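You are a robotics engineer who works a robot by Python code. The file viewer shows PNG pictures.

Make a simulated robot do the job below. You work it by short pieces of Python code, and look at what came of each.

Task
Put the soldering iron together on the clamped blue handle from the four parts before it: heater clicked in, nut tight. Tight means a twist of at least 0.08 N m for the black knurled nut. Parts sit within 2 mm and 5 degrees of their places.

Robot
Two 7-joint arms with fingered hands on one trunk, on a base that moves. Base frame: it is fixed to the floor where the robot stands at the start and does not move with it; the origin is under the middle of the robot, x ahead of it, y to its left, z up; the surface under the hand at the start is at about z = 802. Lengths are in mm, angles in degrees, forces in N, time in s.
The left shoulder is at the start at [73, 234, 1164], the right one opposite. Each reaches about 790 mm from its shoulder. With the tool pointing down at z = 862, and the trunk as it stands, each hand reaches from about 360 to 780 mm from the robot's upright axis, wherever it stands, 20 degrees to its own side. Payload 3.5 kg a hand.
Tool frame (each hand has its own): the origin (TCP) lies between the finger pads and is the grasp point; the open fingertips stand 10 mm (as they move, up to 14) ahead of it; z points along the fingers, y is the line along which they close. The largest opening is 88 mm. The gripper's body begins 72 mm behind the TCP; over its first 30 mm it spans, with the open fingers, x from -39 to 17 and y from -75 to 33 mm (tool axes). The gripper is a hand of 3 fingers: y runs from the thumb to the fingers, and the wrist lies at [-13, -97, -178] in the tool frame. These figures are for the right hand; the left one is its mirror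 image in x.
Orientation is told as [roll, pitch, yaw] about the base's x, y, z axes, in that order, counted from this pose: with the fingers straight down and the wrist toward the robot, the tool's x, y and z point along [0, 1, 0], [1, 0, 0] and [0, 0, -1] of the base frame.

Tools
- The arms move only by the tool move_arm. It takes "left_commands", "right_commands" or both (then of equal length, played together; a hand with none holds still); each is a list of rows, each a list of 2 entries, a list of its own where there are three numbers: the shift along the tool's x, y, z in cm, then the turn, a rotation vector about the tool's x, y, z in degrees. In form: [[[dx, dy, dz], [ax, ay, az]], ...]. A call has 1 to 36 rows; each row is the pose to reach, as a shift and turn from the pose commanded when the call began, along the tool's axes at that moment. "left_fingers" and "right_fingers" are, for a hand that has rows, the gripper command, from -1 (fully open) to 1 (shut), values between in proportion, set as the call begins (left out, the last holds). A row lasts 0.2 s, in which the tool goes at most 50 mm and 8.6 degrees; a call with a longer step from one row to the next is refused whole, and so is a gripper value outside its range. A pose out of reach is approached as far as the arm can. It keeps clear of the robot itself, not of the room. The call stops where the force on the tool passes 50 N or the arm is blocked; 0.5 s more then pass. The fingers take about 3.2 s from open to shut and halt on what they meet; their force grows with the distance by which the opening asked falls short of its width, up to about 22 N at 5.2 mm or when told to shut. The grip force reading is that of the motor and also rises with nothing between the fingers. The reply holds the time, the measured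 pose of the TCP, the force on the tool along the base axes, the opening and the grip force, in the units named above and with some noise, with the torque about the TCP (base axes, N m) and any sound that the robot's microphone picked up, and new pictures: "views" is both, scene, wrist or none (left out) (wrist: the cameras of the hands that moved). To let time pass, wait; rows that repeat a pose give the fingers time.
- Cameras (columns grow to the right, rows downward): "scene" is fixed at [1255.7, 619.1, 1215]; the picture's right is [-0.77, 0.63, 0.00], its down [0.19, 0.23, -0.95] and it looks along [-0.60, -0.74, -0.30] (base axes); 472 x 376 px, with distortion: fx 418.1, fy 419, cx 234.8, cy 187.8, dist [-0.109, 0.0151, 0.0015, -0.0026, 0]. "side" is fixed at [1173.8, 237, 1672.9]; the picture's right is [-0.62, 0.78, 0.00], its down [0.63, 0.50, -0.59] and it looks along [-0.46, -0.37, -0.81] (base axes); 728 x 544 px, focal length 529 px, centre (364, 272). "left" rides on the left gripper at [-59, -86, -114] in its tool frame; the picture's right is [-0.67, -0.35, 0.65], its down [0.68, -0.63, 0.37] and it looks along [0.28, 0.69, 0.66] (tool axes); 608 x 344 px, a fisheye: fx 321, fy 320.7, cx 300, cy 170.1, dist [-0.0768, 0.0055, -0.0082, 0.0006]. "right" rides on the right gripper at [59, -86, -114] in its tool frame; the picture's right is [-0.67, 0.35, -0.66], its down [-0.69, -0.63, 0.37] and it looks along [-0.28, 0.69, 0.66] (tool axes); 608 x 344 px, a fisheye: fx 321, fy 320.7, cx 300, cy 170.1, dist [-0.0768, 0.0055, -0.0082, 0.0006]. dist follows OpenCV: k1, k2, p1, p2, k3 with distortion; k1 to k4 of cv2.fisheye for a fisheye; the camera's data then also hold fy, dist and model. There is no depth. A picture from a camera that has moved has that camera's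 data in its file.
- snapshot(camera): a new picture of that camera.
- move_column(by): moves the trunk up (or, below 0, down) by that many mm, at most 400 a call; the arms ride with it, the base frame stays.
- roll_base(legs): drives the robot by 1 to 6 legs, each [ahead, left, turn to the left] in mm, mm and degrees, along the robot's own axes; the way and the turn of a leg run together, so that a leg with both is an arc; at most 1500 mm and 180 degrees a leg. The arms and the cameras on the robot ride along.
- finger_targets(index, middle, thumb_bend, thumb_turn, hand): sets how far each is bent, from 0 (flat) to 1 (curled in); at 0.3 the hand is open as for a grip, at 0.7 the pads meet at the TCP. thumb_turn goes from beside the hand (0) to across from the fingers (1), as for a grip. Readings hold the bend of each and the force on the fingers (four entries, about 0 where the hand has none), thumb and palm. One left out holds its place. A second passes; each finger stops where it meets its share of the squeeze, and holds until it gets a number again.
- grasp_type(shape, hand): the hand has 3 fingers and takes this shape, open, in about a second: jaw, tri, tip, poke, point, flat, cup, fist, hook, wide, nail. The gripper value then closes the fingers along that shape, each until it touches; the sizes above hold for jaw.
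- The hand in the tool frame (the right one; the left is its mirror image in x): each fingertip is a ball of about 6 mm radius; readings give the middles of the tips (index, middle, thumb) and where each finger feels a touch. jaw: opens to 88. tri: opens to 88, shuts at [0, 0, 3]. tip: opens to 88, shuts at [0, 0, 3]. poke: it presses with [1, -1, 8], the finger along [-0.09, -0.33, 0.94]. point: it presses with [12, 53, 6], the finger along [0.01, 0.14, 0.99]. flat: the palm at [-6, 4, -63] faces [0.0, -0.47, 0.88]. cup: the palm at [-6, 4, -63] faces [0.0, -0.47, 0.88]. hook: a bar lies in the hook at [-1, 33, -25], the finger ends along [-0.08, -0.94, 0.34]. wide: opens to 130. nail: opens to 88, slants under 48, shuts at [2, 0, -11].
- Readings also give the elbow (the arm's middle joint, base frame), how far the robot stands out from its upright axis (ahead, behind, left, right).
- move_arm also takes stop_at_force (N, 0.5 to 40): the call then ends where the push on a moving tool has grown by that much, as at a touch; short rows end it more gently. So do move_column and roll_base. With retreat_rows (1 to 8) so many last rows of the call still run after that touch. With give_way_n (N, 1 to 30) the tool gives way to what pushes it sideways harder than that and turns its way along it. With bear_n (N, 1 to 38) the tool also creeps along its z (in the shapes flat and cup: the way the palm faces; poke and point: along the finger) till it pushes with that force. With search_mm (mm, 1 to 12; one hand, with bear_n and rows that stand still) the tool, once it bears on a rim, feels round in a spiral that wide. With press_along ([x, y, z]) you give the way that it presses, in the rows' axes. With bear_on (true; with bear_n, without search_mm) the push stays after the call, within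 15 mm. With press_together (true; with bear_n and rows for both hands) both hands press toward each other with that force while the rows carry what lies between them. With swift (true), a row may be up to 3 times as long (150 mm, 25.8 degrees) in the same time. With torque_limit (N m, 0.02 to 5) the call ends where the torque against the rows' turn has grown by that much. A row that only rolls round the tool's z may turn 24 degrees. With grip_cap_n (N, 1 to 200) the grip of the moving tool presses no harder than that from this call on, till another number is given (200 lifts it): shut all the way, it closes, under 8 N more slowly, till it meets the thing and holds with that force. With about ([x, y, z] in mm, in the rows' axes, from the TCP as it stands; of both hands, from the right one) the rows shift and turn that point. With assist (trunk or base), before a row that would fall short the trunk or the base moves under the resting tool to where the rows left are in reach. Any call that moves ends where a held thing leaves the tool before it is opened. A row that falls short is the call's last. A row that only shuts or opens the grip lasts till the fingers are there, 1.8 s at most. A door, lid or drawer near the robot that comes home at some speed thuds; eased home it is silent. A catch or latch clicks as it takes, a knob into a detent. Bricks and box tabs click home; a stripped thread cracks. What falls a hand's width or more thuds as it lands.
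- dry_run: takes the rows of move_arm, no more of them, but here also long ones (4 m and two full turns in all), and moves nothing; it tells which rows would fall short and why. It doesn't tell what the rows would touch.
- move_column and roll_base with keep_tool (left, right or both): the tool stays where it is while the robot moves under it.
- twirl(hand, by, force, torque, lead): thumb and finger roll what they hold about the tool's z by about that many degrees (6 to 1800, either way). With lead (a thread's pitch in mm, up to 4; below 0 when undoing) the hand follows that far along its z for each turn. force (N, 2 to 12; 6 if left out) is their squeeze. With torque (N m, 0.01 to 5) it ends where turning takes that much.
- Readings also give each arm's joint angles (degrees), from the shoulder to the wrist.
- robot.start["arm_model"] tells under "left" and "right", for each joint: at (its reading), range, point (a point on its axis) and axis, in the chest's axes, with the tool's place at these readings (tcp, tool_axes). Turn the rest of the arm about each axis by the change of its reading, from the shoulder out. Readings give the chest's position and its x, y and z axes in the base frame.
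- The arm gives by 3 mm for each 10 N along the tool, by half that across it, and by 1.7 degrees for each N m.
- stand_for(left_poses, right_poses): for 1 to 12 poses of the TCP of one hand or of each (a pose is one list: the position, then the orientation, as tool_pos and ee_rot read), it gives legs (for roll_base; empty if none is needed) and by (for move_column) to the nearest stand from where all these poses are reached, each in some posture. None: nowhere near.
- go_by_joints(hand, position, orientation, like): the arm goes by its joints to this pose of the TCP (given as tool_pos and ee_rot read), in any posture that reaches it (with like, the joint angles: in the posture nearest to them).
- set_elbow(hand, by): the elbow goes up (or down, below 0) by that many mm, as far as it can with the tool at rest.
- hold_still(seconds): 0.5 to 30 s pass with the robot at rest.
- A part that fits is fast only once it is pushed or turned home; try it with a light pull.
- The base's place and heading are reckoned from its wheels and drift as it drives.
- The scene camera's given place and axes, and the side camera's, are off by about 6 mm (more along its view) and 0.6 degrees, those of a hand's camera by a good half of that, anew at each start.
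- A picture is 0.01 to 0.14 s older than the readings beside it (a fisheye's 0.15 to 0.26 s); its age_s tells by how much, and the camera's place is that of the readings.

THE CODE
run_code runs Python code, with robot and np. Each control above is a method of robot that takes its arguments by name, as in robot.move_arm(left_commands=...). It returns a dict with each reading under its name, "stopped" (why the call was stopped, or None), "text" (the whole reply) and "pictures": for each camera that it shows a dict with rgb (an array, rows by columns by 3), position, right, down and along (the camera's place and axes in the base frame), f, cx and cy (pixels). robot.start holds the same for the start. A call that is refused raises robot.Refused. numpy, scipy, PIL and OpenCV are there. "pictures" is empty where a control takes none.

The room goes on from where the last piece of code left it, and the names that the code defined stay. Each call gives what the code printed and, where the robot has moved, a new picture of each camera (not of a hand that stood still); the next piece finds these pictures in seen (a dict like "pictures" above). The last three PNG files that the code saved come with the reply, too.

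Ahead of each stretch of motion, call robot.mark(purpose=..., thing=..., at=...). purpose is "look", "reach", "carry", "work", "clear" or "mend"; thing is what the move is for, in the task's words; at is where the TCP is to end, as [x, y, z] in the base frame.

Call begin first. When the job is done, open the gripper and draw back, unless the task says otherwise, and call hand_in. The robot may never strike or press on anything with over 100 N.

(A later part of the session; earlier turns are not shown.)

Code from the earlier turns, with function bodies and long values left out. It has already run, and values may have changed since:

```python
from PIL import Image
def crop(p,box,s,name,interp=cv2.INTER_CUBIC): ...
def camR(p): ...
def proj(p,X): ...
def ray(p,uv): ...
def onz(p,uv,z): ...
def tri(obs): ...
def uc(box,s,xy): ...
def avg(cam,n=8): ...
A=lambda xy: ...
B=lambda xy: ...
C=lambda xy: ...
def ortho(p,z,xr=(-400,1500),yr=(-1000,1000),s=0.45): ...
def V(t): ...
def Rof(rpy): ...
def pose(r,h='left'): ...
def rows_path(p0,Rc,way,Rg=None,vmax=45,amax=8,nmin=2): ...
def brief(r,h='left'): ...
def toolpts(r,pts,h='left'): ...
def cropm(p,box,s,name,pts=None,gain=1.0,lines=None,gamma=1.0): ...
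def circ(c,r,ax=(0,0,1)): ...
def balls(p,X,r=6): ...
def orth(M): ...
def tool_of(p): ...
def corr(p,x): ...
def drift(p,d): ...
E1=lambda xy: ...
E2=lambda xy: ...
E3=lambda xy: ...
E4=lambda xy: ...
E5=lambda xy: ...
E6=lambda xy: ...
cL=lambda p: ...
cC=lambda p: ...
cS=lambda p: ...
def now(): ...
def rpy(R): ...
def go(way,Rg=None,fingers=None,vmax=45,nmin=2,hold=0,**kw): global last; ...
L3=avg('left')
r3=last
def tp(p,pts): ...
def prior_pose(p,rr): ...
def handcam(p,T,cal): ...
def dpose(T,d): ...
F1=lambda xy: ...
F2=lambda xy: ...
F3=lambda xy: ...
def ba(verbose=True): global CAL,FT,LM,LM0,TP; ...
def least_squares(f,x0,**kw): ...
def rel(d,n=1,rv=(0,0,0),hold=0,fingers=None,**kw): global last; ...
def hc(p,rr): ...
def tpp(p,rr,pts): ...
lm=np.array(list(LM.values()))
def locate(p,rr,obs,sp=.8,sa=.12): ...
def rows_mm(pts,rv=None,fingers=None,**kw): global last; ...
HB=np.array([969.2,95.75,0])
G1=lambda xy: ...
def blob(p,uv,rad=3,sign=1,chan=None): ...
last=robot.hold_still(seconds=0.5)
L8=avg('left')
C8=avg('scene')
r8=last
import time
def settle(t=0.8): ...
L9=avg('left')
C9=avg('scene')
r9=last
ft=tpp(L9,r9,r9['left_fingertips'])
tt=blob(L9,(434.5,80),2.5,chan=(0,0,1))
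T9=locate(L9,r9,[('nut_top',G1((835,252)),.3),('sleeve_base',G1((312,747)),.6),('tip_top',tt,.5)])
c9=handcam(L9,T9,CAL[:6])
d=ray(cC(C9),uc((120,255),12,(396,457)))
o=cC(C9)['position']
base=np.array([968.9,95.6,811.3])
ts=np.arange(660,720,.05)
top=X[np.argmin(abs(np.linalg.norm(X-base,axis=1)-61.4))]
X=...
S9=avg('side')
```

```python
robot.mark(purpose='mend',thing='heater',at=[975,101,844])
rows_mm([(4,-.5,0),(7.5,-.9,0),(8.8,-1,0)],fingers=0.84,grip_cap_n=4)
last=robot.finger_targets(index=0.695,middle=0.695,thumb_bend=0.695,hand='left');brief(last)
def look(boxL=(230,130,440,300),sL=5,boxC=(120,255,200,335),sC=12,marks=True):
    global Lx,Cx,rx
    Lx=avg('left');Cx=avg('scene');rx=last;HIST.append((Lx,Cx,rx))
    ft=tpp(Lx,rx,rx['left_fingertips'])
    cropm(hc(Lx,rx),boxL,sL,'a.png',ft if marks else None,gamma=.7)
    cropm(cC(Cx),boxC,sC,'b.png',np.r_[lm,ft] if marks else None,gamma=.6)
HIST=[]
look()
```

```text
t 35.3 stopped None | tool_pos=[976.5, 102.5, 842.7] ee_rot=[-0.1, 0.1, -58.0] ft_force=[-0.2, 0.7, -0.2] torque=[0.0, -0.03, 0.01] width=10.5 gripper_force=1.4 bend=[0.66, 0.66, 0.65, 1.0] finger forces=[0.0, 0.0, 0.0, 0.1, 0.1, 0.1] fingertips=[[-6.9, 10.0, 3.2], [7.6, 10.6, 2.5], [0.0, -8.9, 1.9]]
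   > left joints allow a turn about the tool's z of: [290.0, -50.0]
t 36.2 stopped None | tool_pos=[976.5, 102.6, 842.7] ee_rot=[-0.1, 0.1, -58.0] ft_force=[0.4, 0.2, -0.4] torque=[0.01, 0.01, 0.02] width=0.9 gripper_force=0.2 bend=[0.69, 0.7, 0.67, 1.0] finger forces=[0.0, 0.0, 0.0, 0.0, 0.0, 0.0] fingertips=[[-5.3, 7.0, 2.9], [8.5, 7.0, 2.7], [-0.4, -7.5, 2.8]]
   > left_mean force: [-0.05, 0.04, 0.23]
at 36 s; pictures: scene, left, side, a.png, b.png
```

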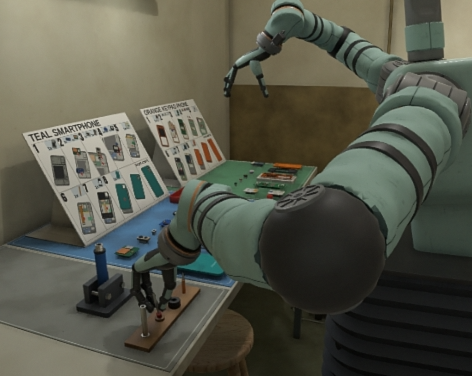

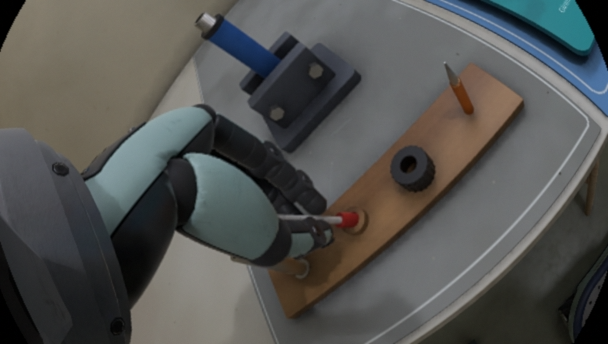

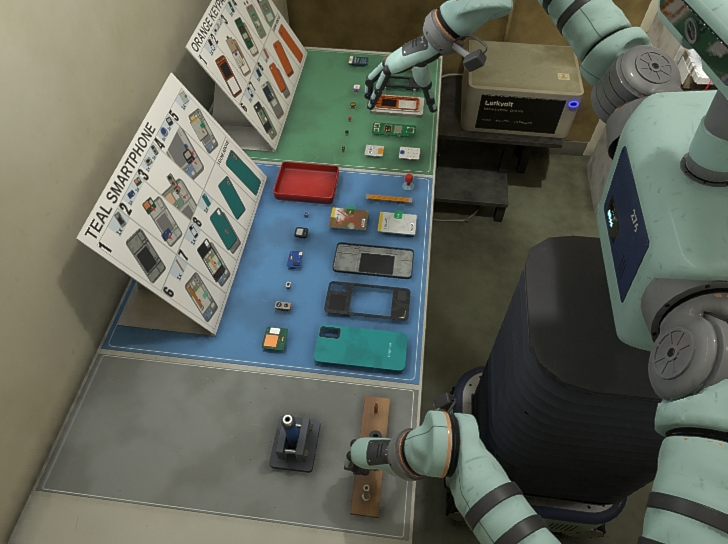

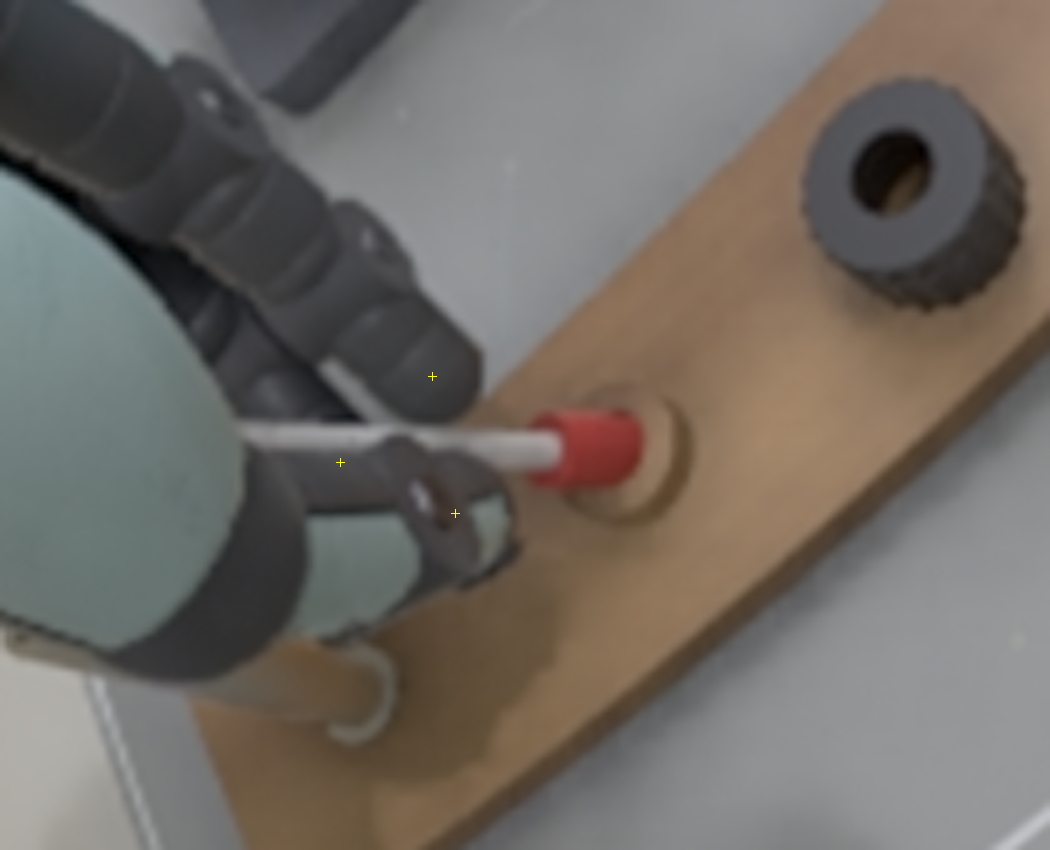

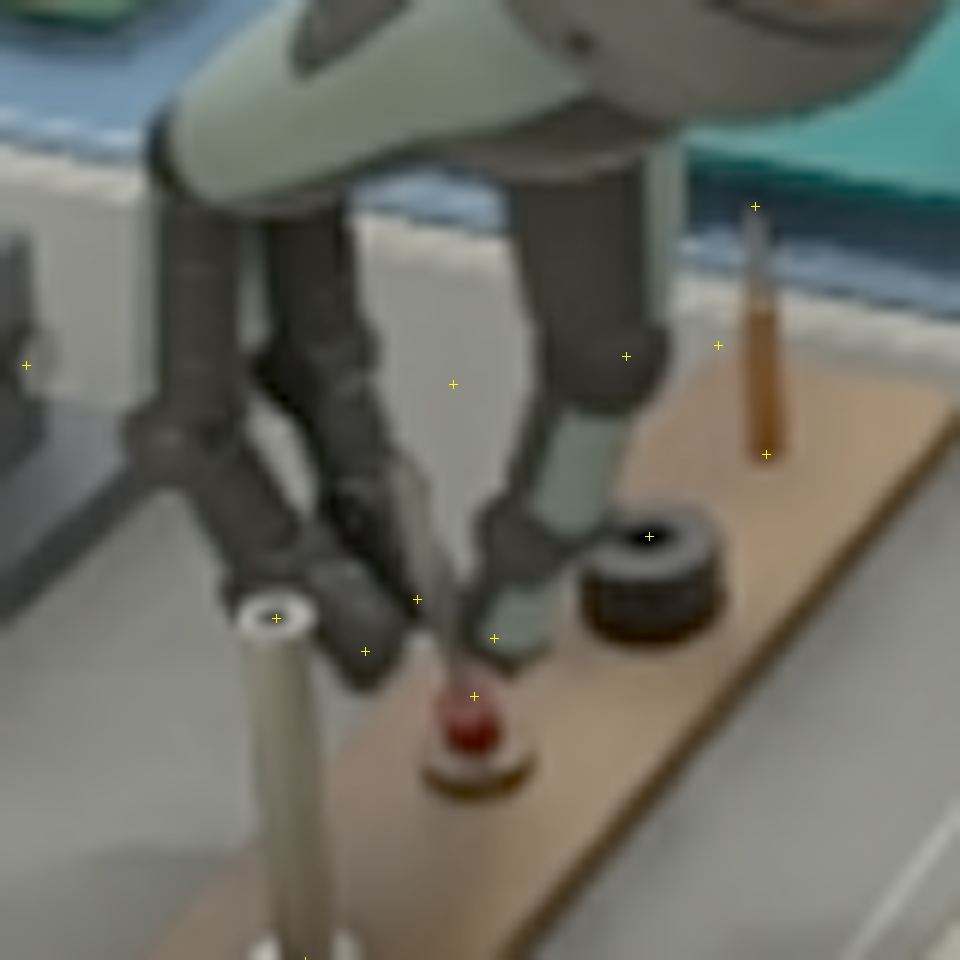

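```python
last=robot.finger_targets(index=0.707,middle=0.712,thumb_bend=0.71,hand='left');brief(last)
look(boxL=(265,175,385,270),sL=9)
```

```text
t 37.6 stopped None | tool_pos=[976.5, 102.5, 843.1] ee_rot=[-0.1, 0.1, -58.0] ft_force=[-0.8, 0.2, -0.1] torque=[-0.02, -0.01, 0.01] width=0.1 gripper_force=1.0 bend=[0.7, 0.71, 0.71, 1.0] finger forces=[0.8, 0.2, 0.1, 0.1, 0.8, 0.0] fingertips=[[-4.6, 6.3, 3.8], [8.9, 4.1, 1.7], [0.5, -5.0, 2.4]]
   > left_mean force: [0.07, -0.15, 0.41]
   > left_touch: [[-1.2, 4.3, 5.5], -, [1.2, 0.0, 0.8]]
at 38 s; pictures: scene, side, a.png, b.png
```

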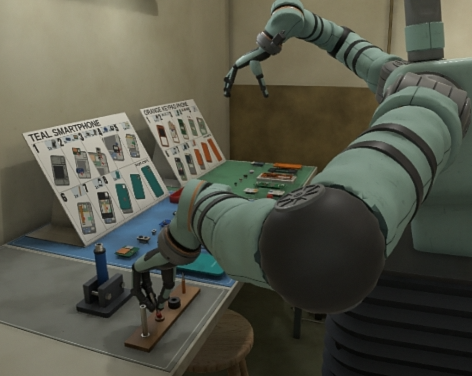

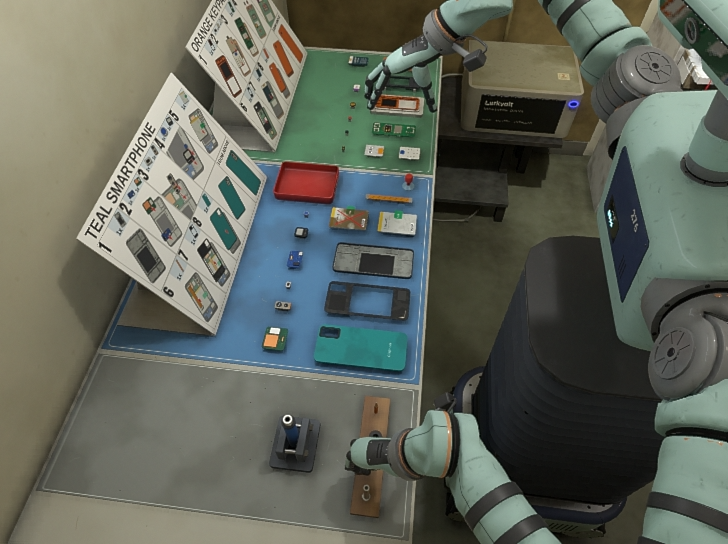

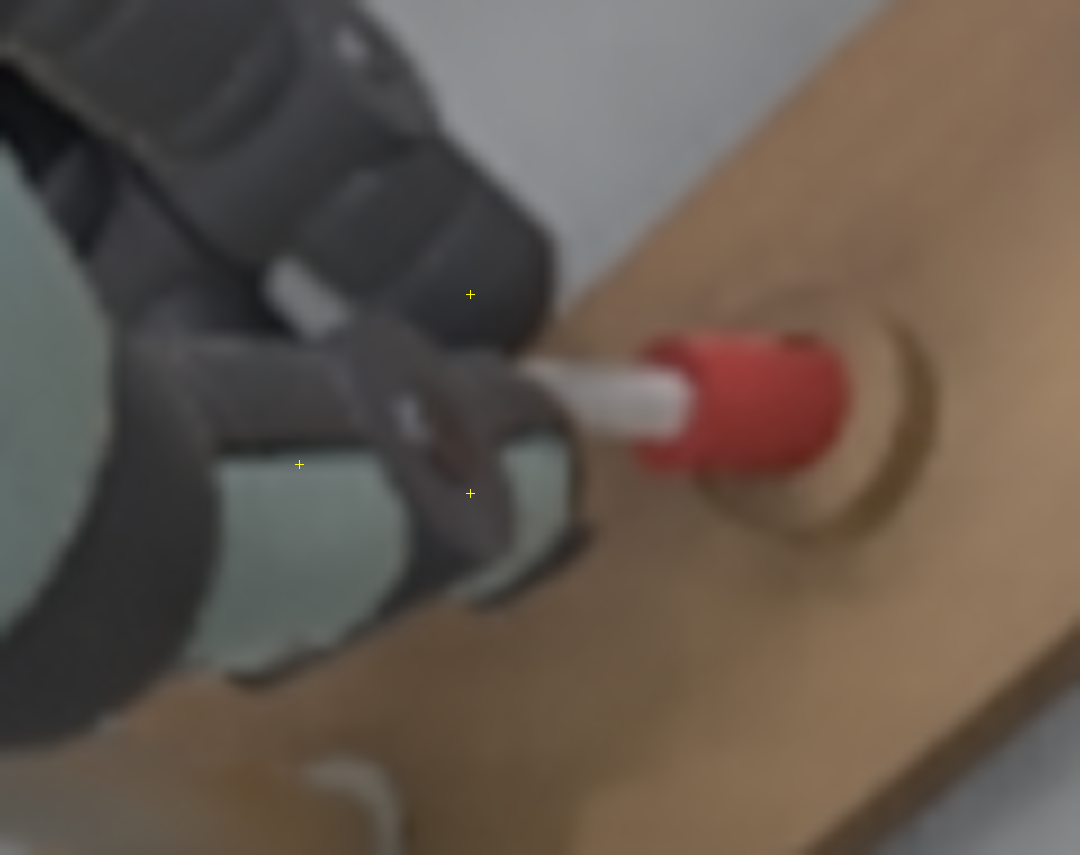

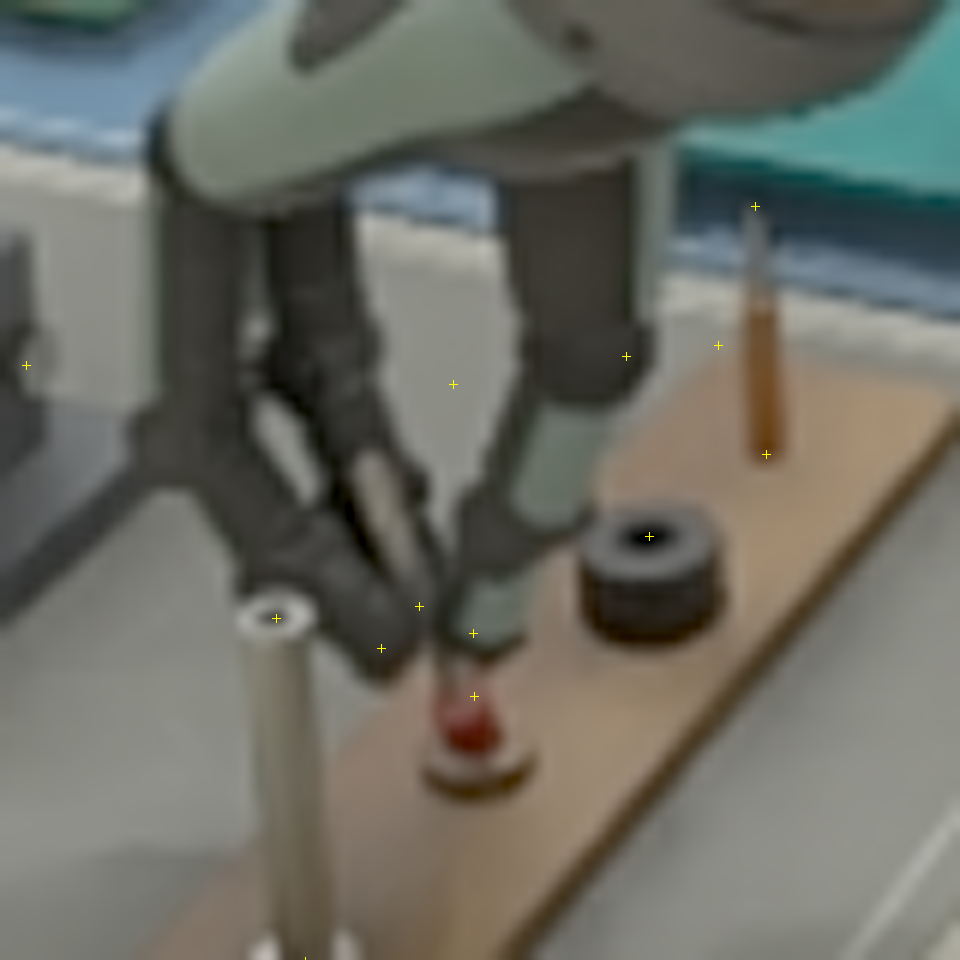

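```python
def loc_auto(p,rr,keys=('nut_top','tip_top','speck')):
    c=hc(p,rr);obs=[]
    for k in keys:
        uv=proj(c,LM[k])
        if k=='nut_top':
            u=blob(p,uv,12,sign=-1,chan=(-.6,0,1));obs.append((k,u,.4))
        elif k=='tip_top': obs.append((k,blob(p,uv+(obs[0][1]-proj(c,LM[obs[0][0]]) if obs else 0),2.5,chan=(0,0,1)),.6))
        elif k=='speck': obs.append((k,blob(p,uv+(obs[0][1]-proj(c,LM[obs[0][0]]) if obs else 0),3,sign=-1),.5))
    print([(k,np.round(u,1)) for k,u,s in obs])
    return locate(p,rr,obs)
for nm,p,rr in [('L3',L3,r3),('L9',L9,r9)]: loc_auto(p,rr)
T=loc_auto(Lx,rx)
d=T[1].T@(HB+[0,0,840]-T[0])-np.array([1.5,2.3,0]);d[2]=0;print(d)
robot.mark(purpose='mend',thing='heater',at=(T[0]+T[1]@d).tolist())
assert np.linalg.norm(d-[-10,-1,0])<3
rel(d,n=4,hold=1)
look(boxL=(255,170,385,270),sL=8)
```

```text
[('nut_top', array([410.8, 191.8])), ('tip_top', array([447.8, 100. ])), ('speck', array([459.5,  80.4]))]
located [969.35  93.88 859.53] [ -0.1    0.11 -58.09] d [-0.49 -0.26  0.9  -0.05  0.03 -0.01] cost 1.88
[('nut_top', array([396.8, 180.1])), ('tip_top', array([433.5,  79. ])), ('speck', array([450.4,  65.2]))]
located [968.12  95.47 843.83] [ -0.05   0.07 -58.07] d [-1.06 -0.29  0.25 -0.03  0.   -0.04] cost 1.71
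[('nut_top', array([408.3, 164.7])), ('tip_top', array([444.5,  62.5])), ('speck', array([457.4,  54.3]))]
located [975.68 101.76 843.06] [ -0.09   0.06 -58.07] d [-0.77 -0.61  0.17 -0.03  0.   -0.02] cost 1.27
[-10.17  -0.62   0.  ]
t 39.1 stopped stopped in row 5 (left hand): the held thing left the tool; the commanded pose is now the measured one | tool_pos=[969.6, 96.2, 844.5] ee_rot=[-0.1, 0.1, -58.0] ft_force=[0.0, -0.5, -0.5] torque=[-0.05, 0.0, 0.05] width=0.1 gripper_force=0.2 bend=[0.7, 0.71, 0.71, 1.0] finger forces=[0.2, 0.3, 0.1, 0.1, 0.2, 0.1] fingertips=[[-5.2, 5.1, 3.3], [8.9, 4.1, 1.7], [-0.1, -6.5, 2.1]]
   > left joints allow a turn about the tool's z of: [290.0, -50.0]
   > stopped in row 5 (left hand): the held thing left the tool; the commanded pose is now the measured one
at 40 s; pictures: scene, left, side, a.png, b.png
```

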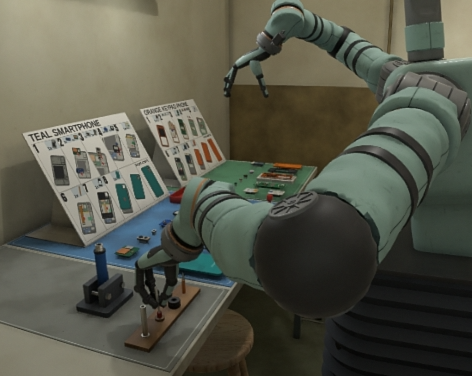

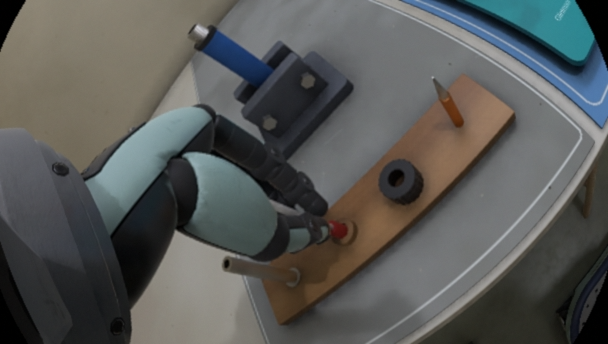

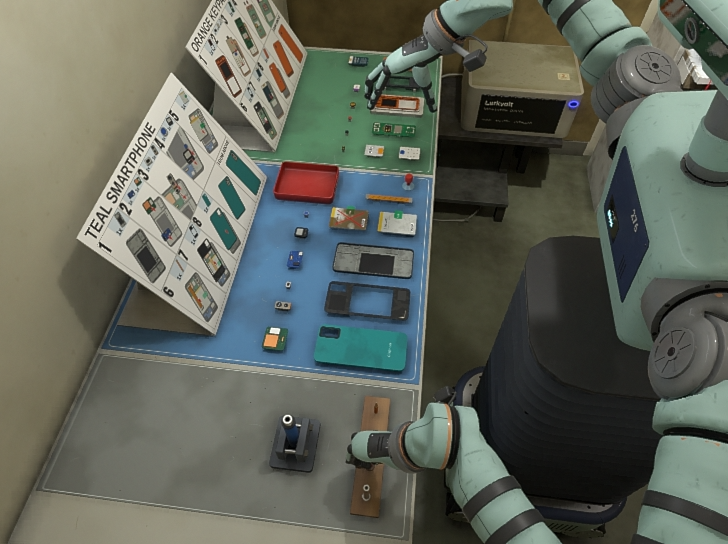

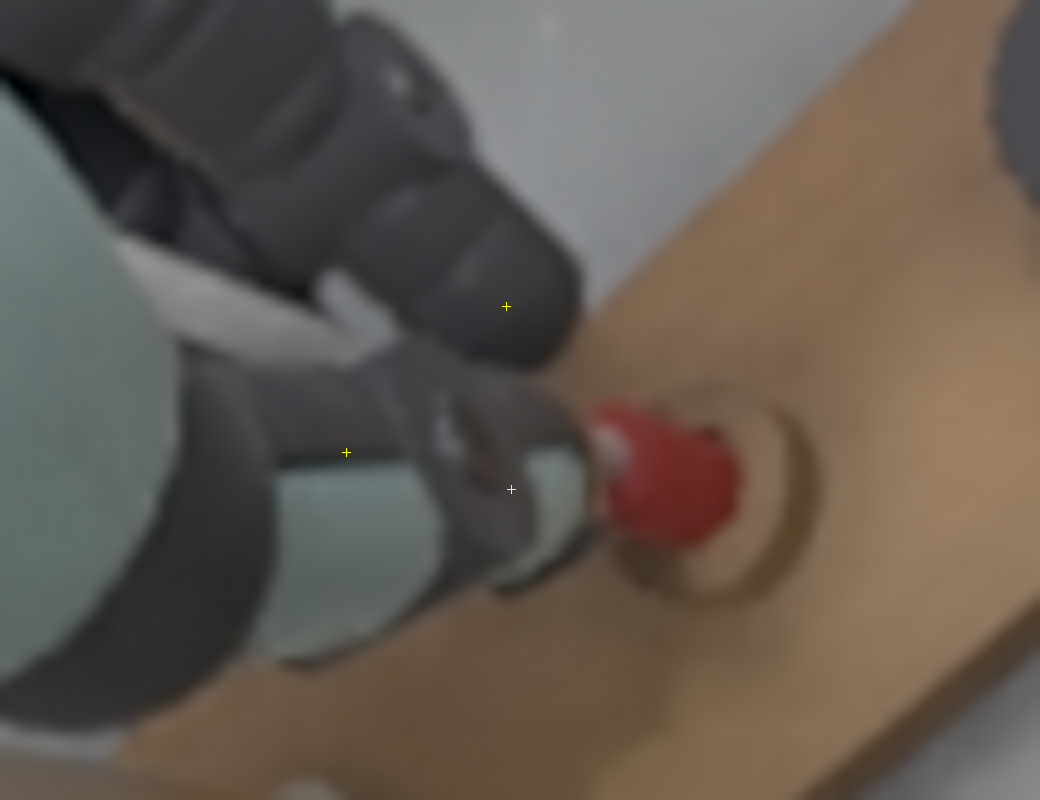

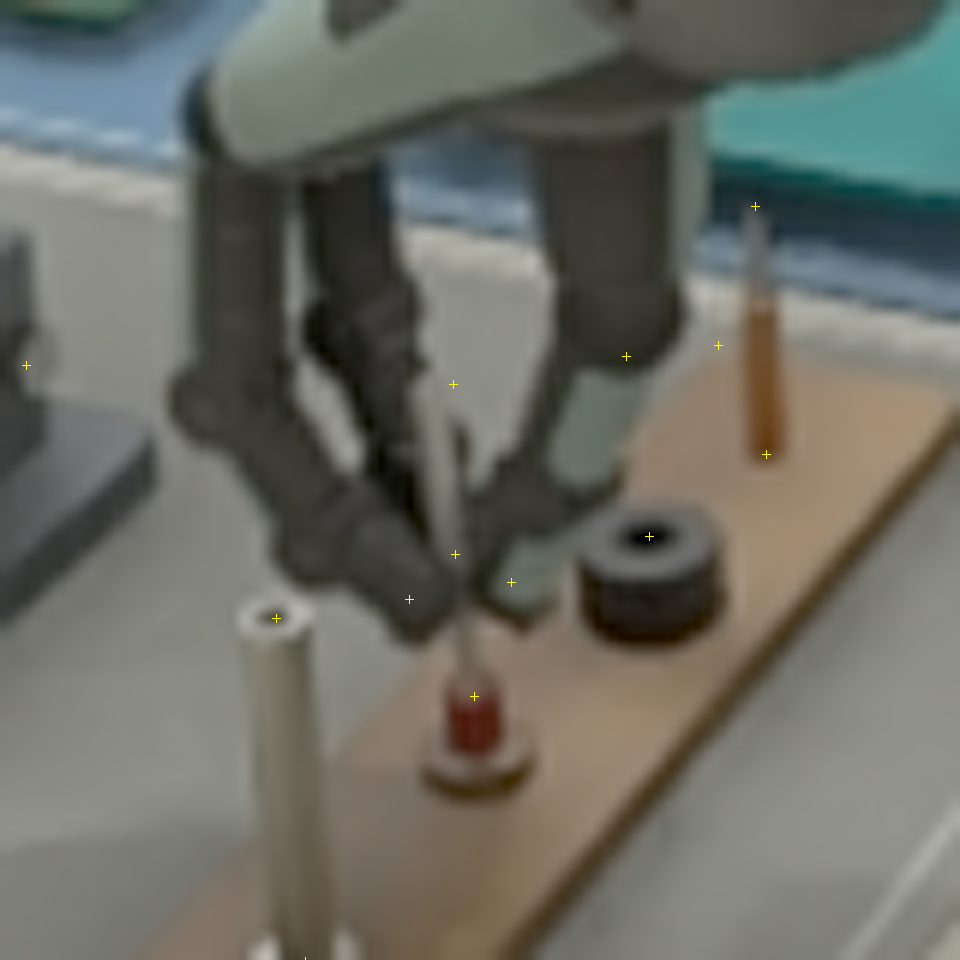

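```python
T=loc_auto(Lx,rx)
d=T[1].T@(HB+[0,0,840]-T[0])-np.array([1.6,2.0,0]);d[2]=0.8;print(d)
assert np.linalg.norm(d)<4
robot.mark(purpose='mend',thing='heater',at=(T[0]+T[1]@d).tolist())
rel(d,n=1)
last=robot.finger_targets(index=0.711,middle=0.714,thumb_bend=0.717,hand='left');brief(last)
look(boxL=(255,170,385,270),sL=8)
T=loc_auto(Lx,rx)
```

```text
[('nut_top', array([395.9, 177.8])), ('tip_top', array([432.3,  76.9])), ('speck', array([449.5,  63.5]))]
located [967.92  96.62 843.48] [ -0.07   0.09 -58.1 ] d [-0.78  0.87 -0.54  0.   -0.02 -0.04] cost 1.62
[-0.97 -0.58  0.8 ]
t 40.4 stopped None | tool_pos=[967.4, 97.2, 844.8] ee_rot=[-0.1, 0.1, -58.0] ft_force=[0.3, -0.1, 0.4] torque=[0.02, 0.01, 0.0] width=0.1 gripper_force=0.2 bend=[0.69, 0.71, 0.71, 1.0] finger forces=[0.0, 0.1, 0.0, 0.1, 0.2, 0.0] fingertips=[[-4.6, 5.1, 4.1], [8.9, 4.1, 1.7], [-0.3, -4.9, 1.6]]
   > left joints allow a turn about the tool's z of: [290.0, -50.0]
t 41.4 stopped None | tool_pos=[967.6, 97.2, 844.7] ee_rot=[-0.1, 0.1, -58.0] ft_force=[-0.4, 0.2, -0.5] torque=[0.02, 0.03, -0.01] width=0.1 gripper_force=0.2 bend=[0.71, 0.71, 0.71, 1.0] finger forces=[0.3, 0.3, 0.0, 0.1, 0.2, 0.1] fingertips=[[-5.0, 5.1, 1.4], [8.9, 4.1, 1.7], [-0.3, -4.9, 1.6]]
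   > left_mean force: [-0.05, 0.24, 0.11]
[('nut_top', array([393.6, 177.7])), ('tip_top', array([429.8,  76.5])), ('speck', array([448. ,  63.4]))]
located [966.77  96.93 843.17] [ -0.02   0.1  -58.04] d [-0.78 -0.11 -0.45 -0.02 -0.02 -0.02] cost 1.28
at 41 s; pictures: scene, side, a.png, b.png
```

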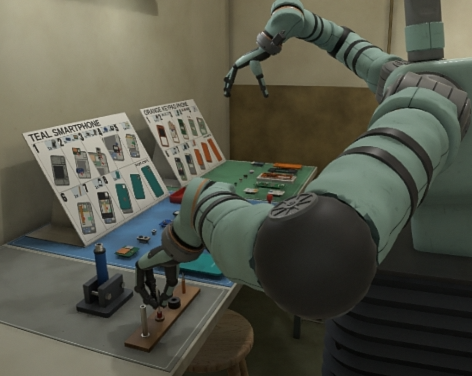

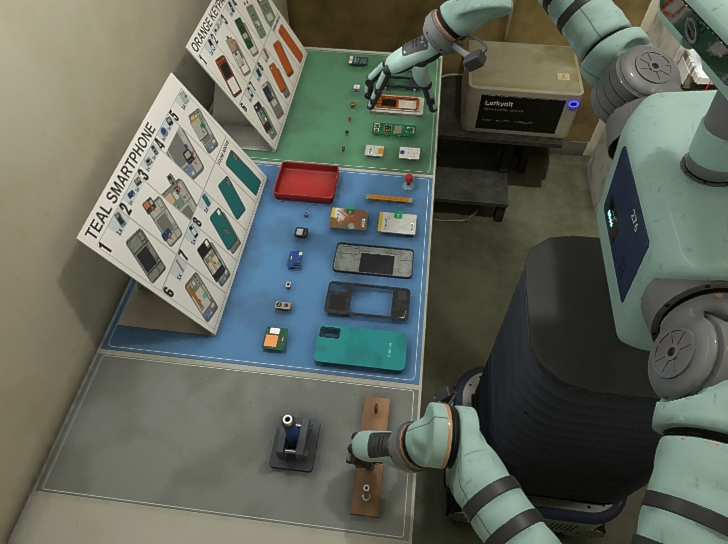

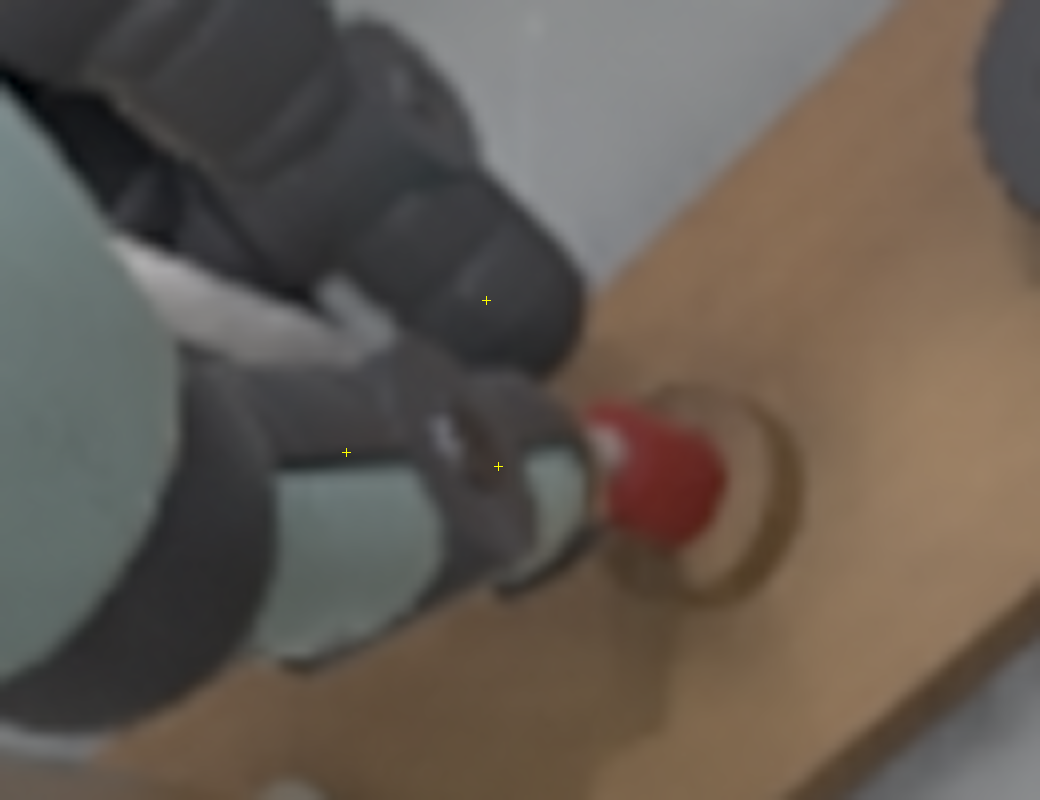

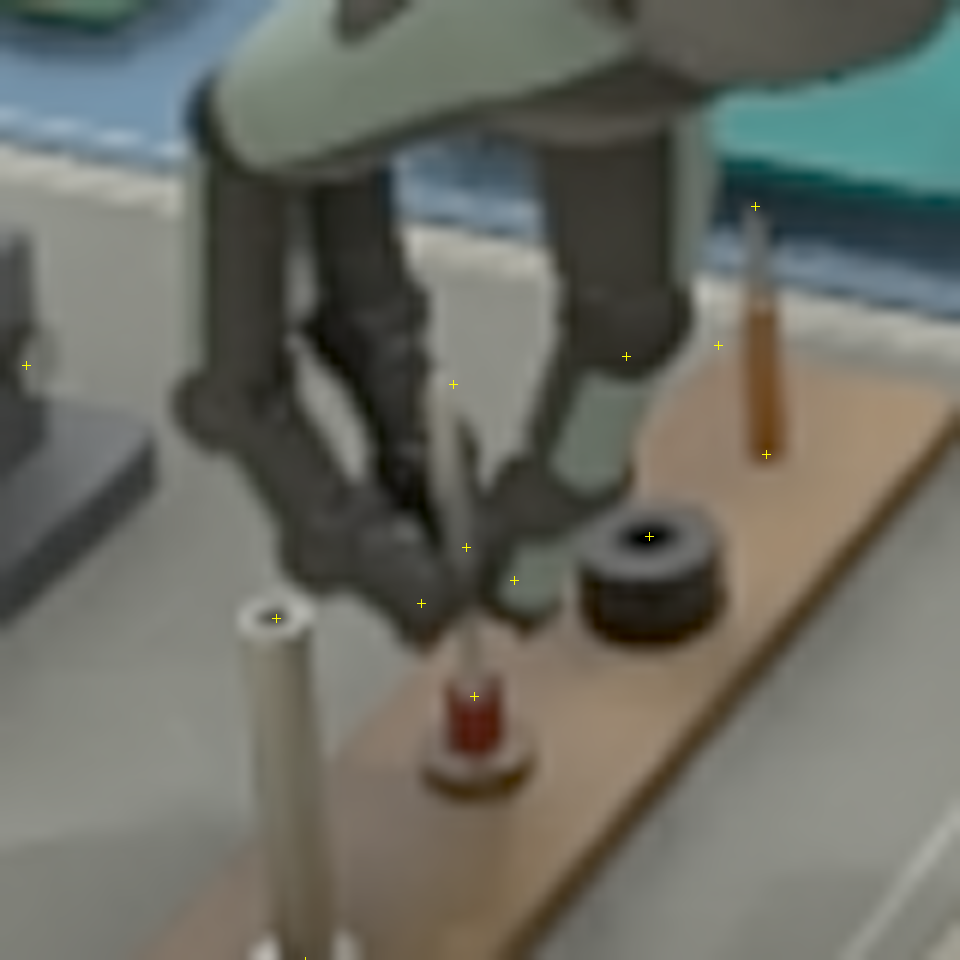

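```python
last=robot.finger_targets(index=0.718,middle=0.720,thumb_bend=0.727,hand='left');brief(last)
look(boxL=(255,170,385,270),sL=8)
```

```text
t 42.6 stopped None | tool_pos=[967.6, 97.2, 844.7] ee_rot=[-0.1, 0.1, -58.0] ft_force=[-0.2, -0.4, -0.6] torque=[0.0, -0.02, -0.03] width=0.1 gripper_force=0.3 bend=[0.71, 0.72, 0.7, 1.0] finger forces=[0.6, 0.4, 0.1, 0.1, 0.0, 0.1] fingertips=[[-5.3, 4.3, 2.8], [8.6, 2.7, 1.0], [-0.9, -2.7, 2.4]]
   > left_mean force: [-0.13, -0.03, -0.13]
   > left_touch: [[-0.8, 3.3, 3.0], [4.4, 4.1, -0.1], -]
at 43 s; pictures: scene, side, a.png, b.png
```

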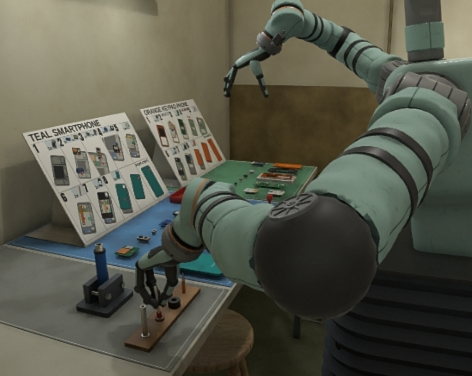

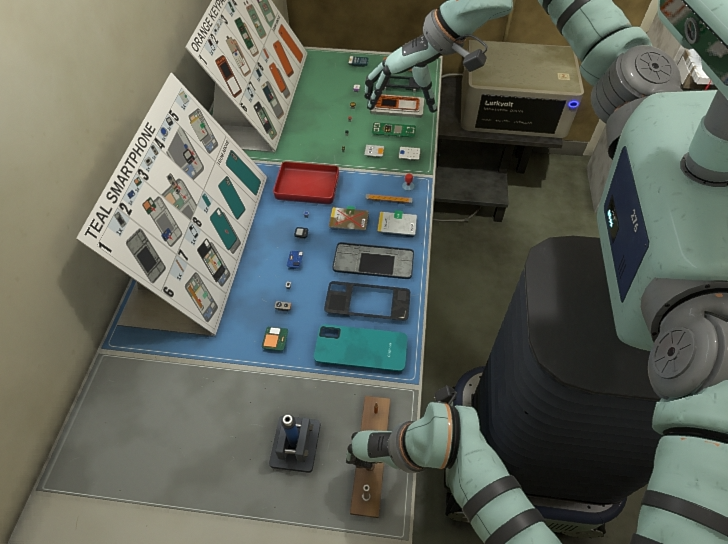

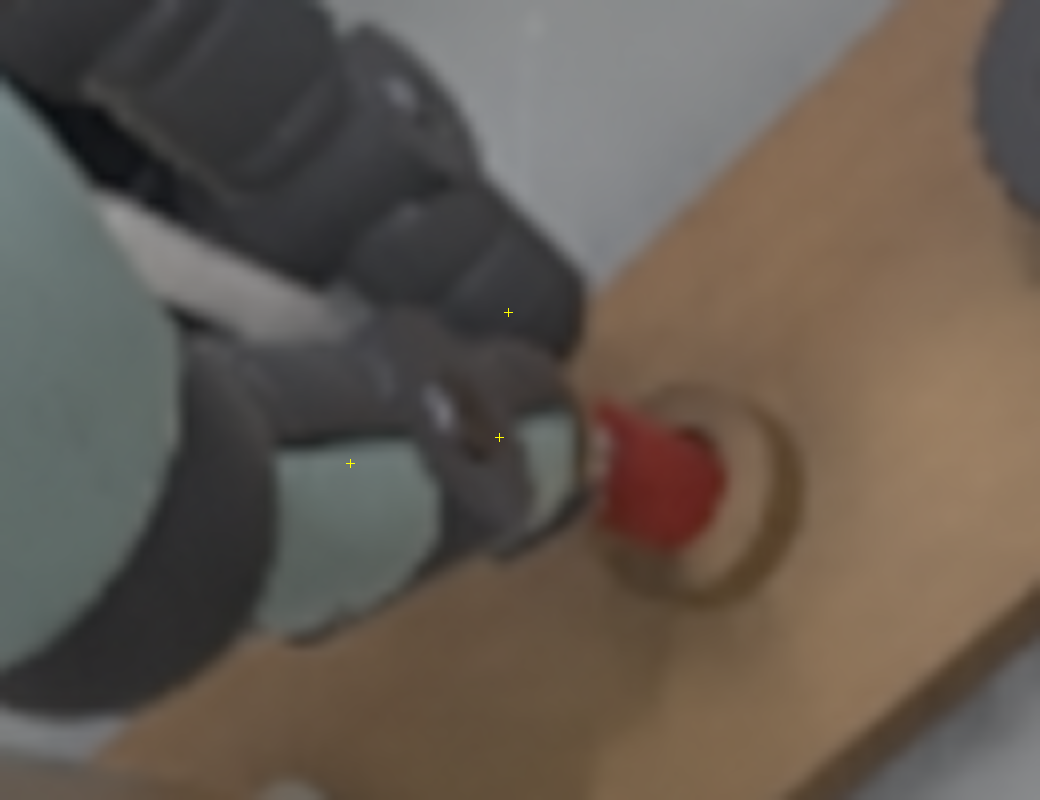

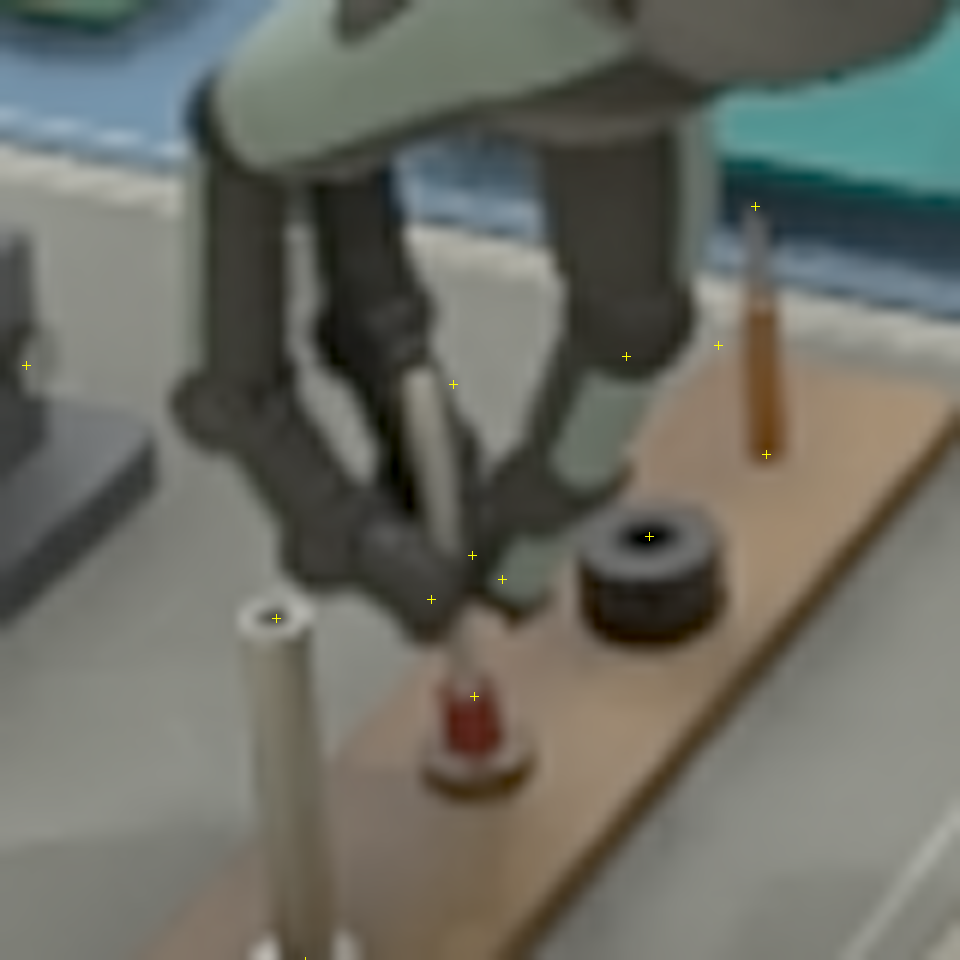

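```python
robot.mark(purpose='carry',thing='heater',at=[966,98.5,846.5])
La=Lx;Ca=Cx
rel([0,-2.3,-2.8],n=2,hold=3)
look(boxL=(255,170,385,270),sL=8)
T=loc_auto(Lx,rx)
```

```text
t 44.2 stopped None | tool_pos=[965.5, 99.2, 846.7] ee_rot=[-0.1, 0.1, -58.0] ft_force=[0.2, 0.0, -0.8] torque=[-0.04, -0.02, 0.01] width=0.1 gripper_force=0.2 bend=[0.71, 0.72, 0.72, 1.0] finger forces=[0.2, 0.3, 0.0, 0.1, 0.2, 0.0] fingertips=[[-5.1, 3.2, 2.2], [8.6, 2.7, 1.0], [0.2, -2.6, 1.2]]
   > left_mean force: [0.15, -0.19, 0.01]
   > left joints allow a turn about the tool's z of: [290.0, -50.0]
[('nut_top', array([393.2, 176.2])), ('tip_top', array([428.4,  77.5])), ('speck', array([446.5,  64.4]))]
located [965.29  99.37 846.07] [ -0.11   0.07 -58.05] d [-0.3  -0.01 -0.27 -0.01 -0.01 -0.03] cost 0.52
at 45 s; pictures: scene, left, side, a.png, b.png
```

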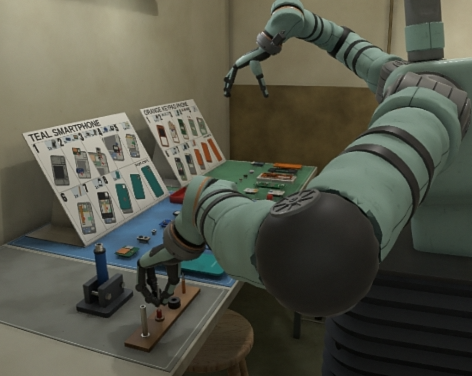

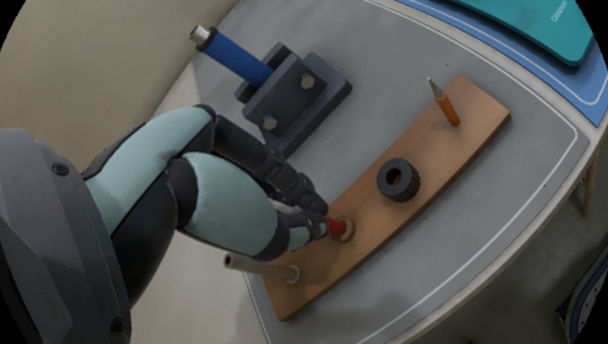

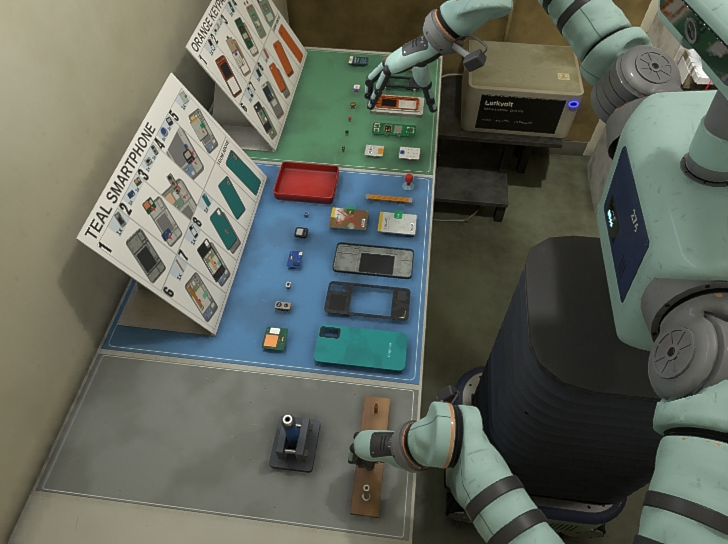

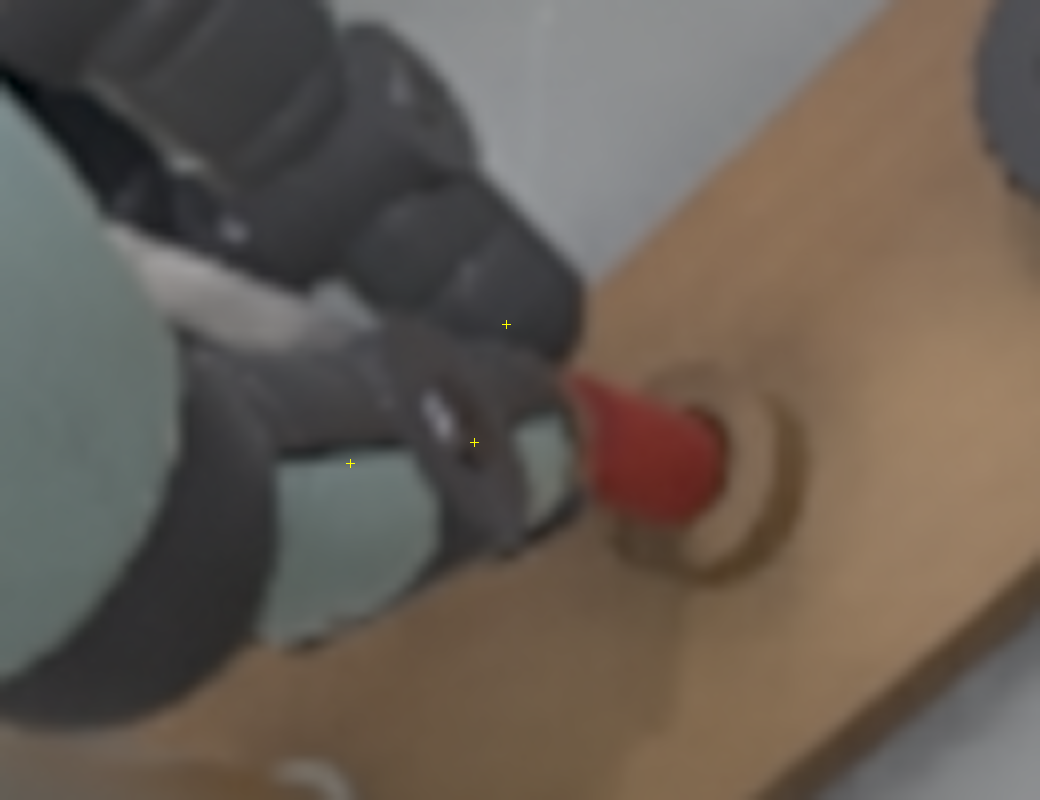

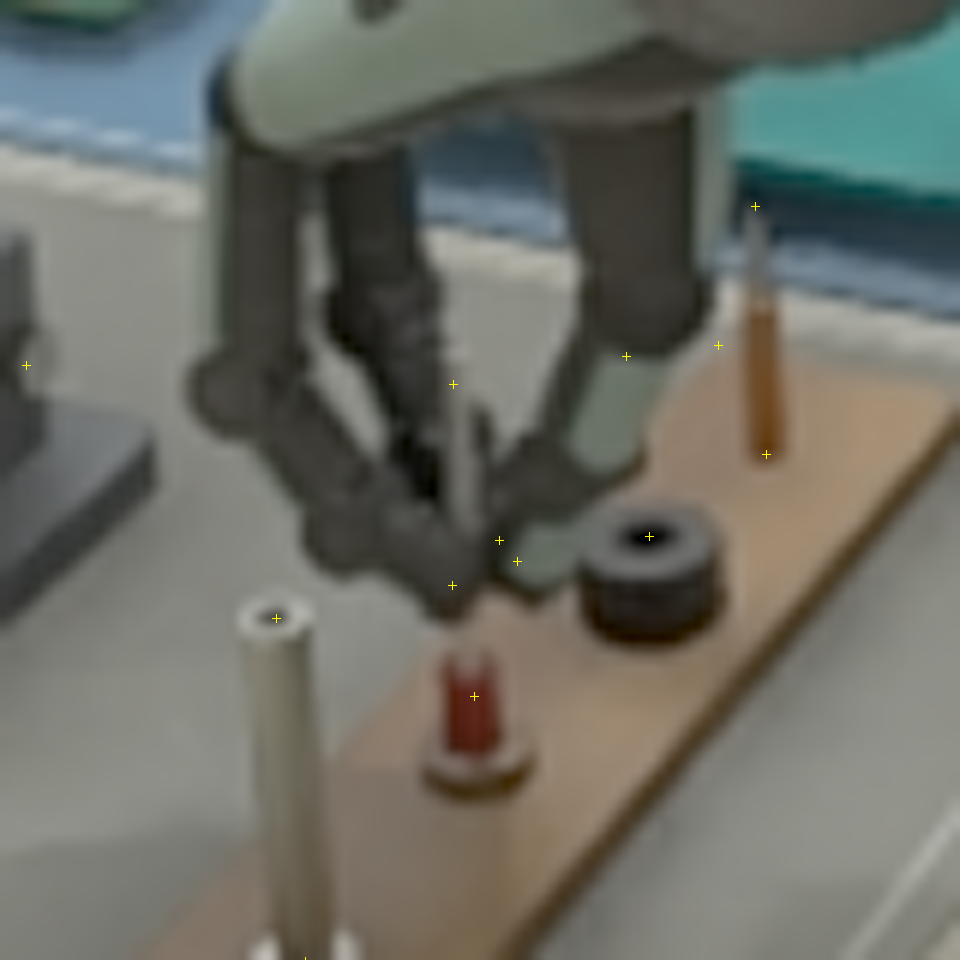

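```python
La=Lx
last=robot.hold_still(seconds=1.5);brief(last)
look(boxL=(255,170,385,270),sL=8)
def redblob(p,box):
    x0,y0,x1,y1=box;im=p['rgb'][y0:y1,x0:x1].astype(float)
    w=np.clip(((im[...,0]-im[...,1])/(im[...,0]+im[...,1]+10)-.22)/.15,0,1);yy,xx=np.mgrid[y0:y1,x0:x1]
    return np.array([(w*xx).sum(),(w*yy).sum()])/w.sum(),w.sum()
print(redblob(La,(310,200,370,260)),redblob(Lx,(310,200,370,260)))
a=cropm(La,(260,180,370,260),5,None,gamma=.7);b=cropm(Lx,(260,180,370,260),5,None,gamma=.7)
Image.fromarray(np.hstack([a,b,np.clip(128+4*(b.astype(int)-a),0,255).astype(np.uint8)])).save('a.png')
```

```text
t 46.2 stopped None | tool_pos=[965.5, 99.2, 846.7] ee_rot=[-0.1, 0.1, -58.0] ft_force=[0.9, 0.3, 0.3] torque=[-0.01, -0.01, -0.02] width=0.1 gripper_force=0.0 bend=[0.71, 0.72, 0.71, 1.0] finger forces=[0.0, 0.0, 0.1, 0.0, 0.0, 0.1] fingertips=[[-5.5, 5.0, 2.2], [8.6, 2.7, 1.0], [0.4, -4.8, 1.6]]
   > left_mean force: [-0.17, 0.08, 0.03]
(array([335.87, 226.49]), np.float64(242.26069095066777)) (array([336.2 , 226.58]), np.float64(242.20828330127966))
at 46 s; pictures: scene, side, b.png, a.png
```

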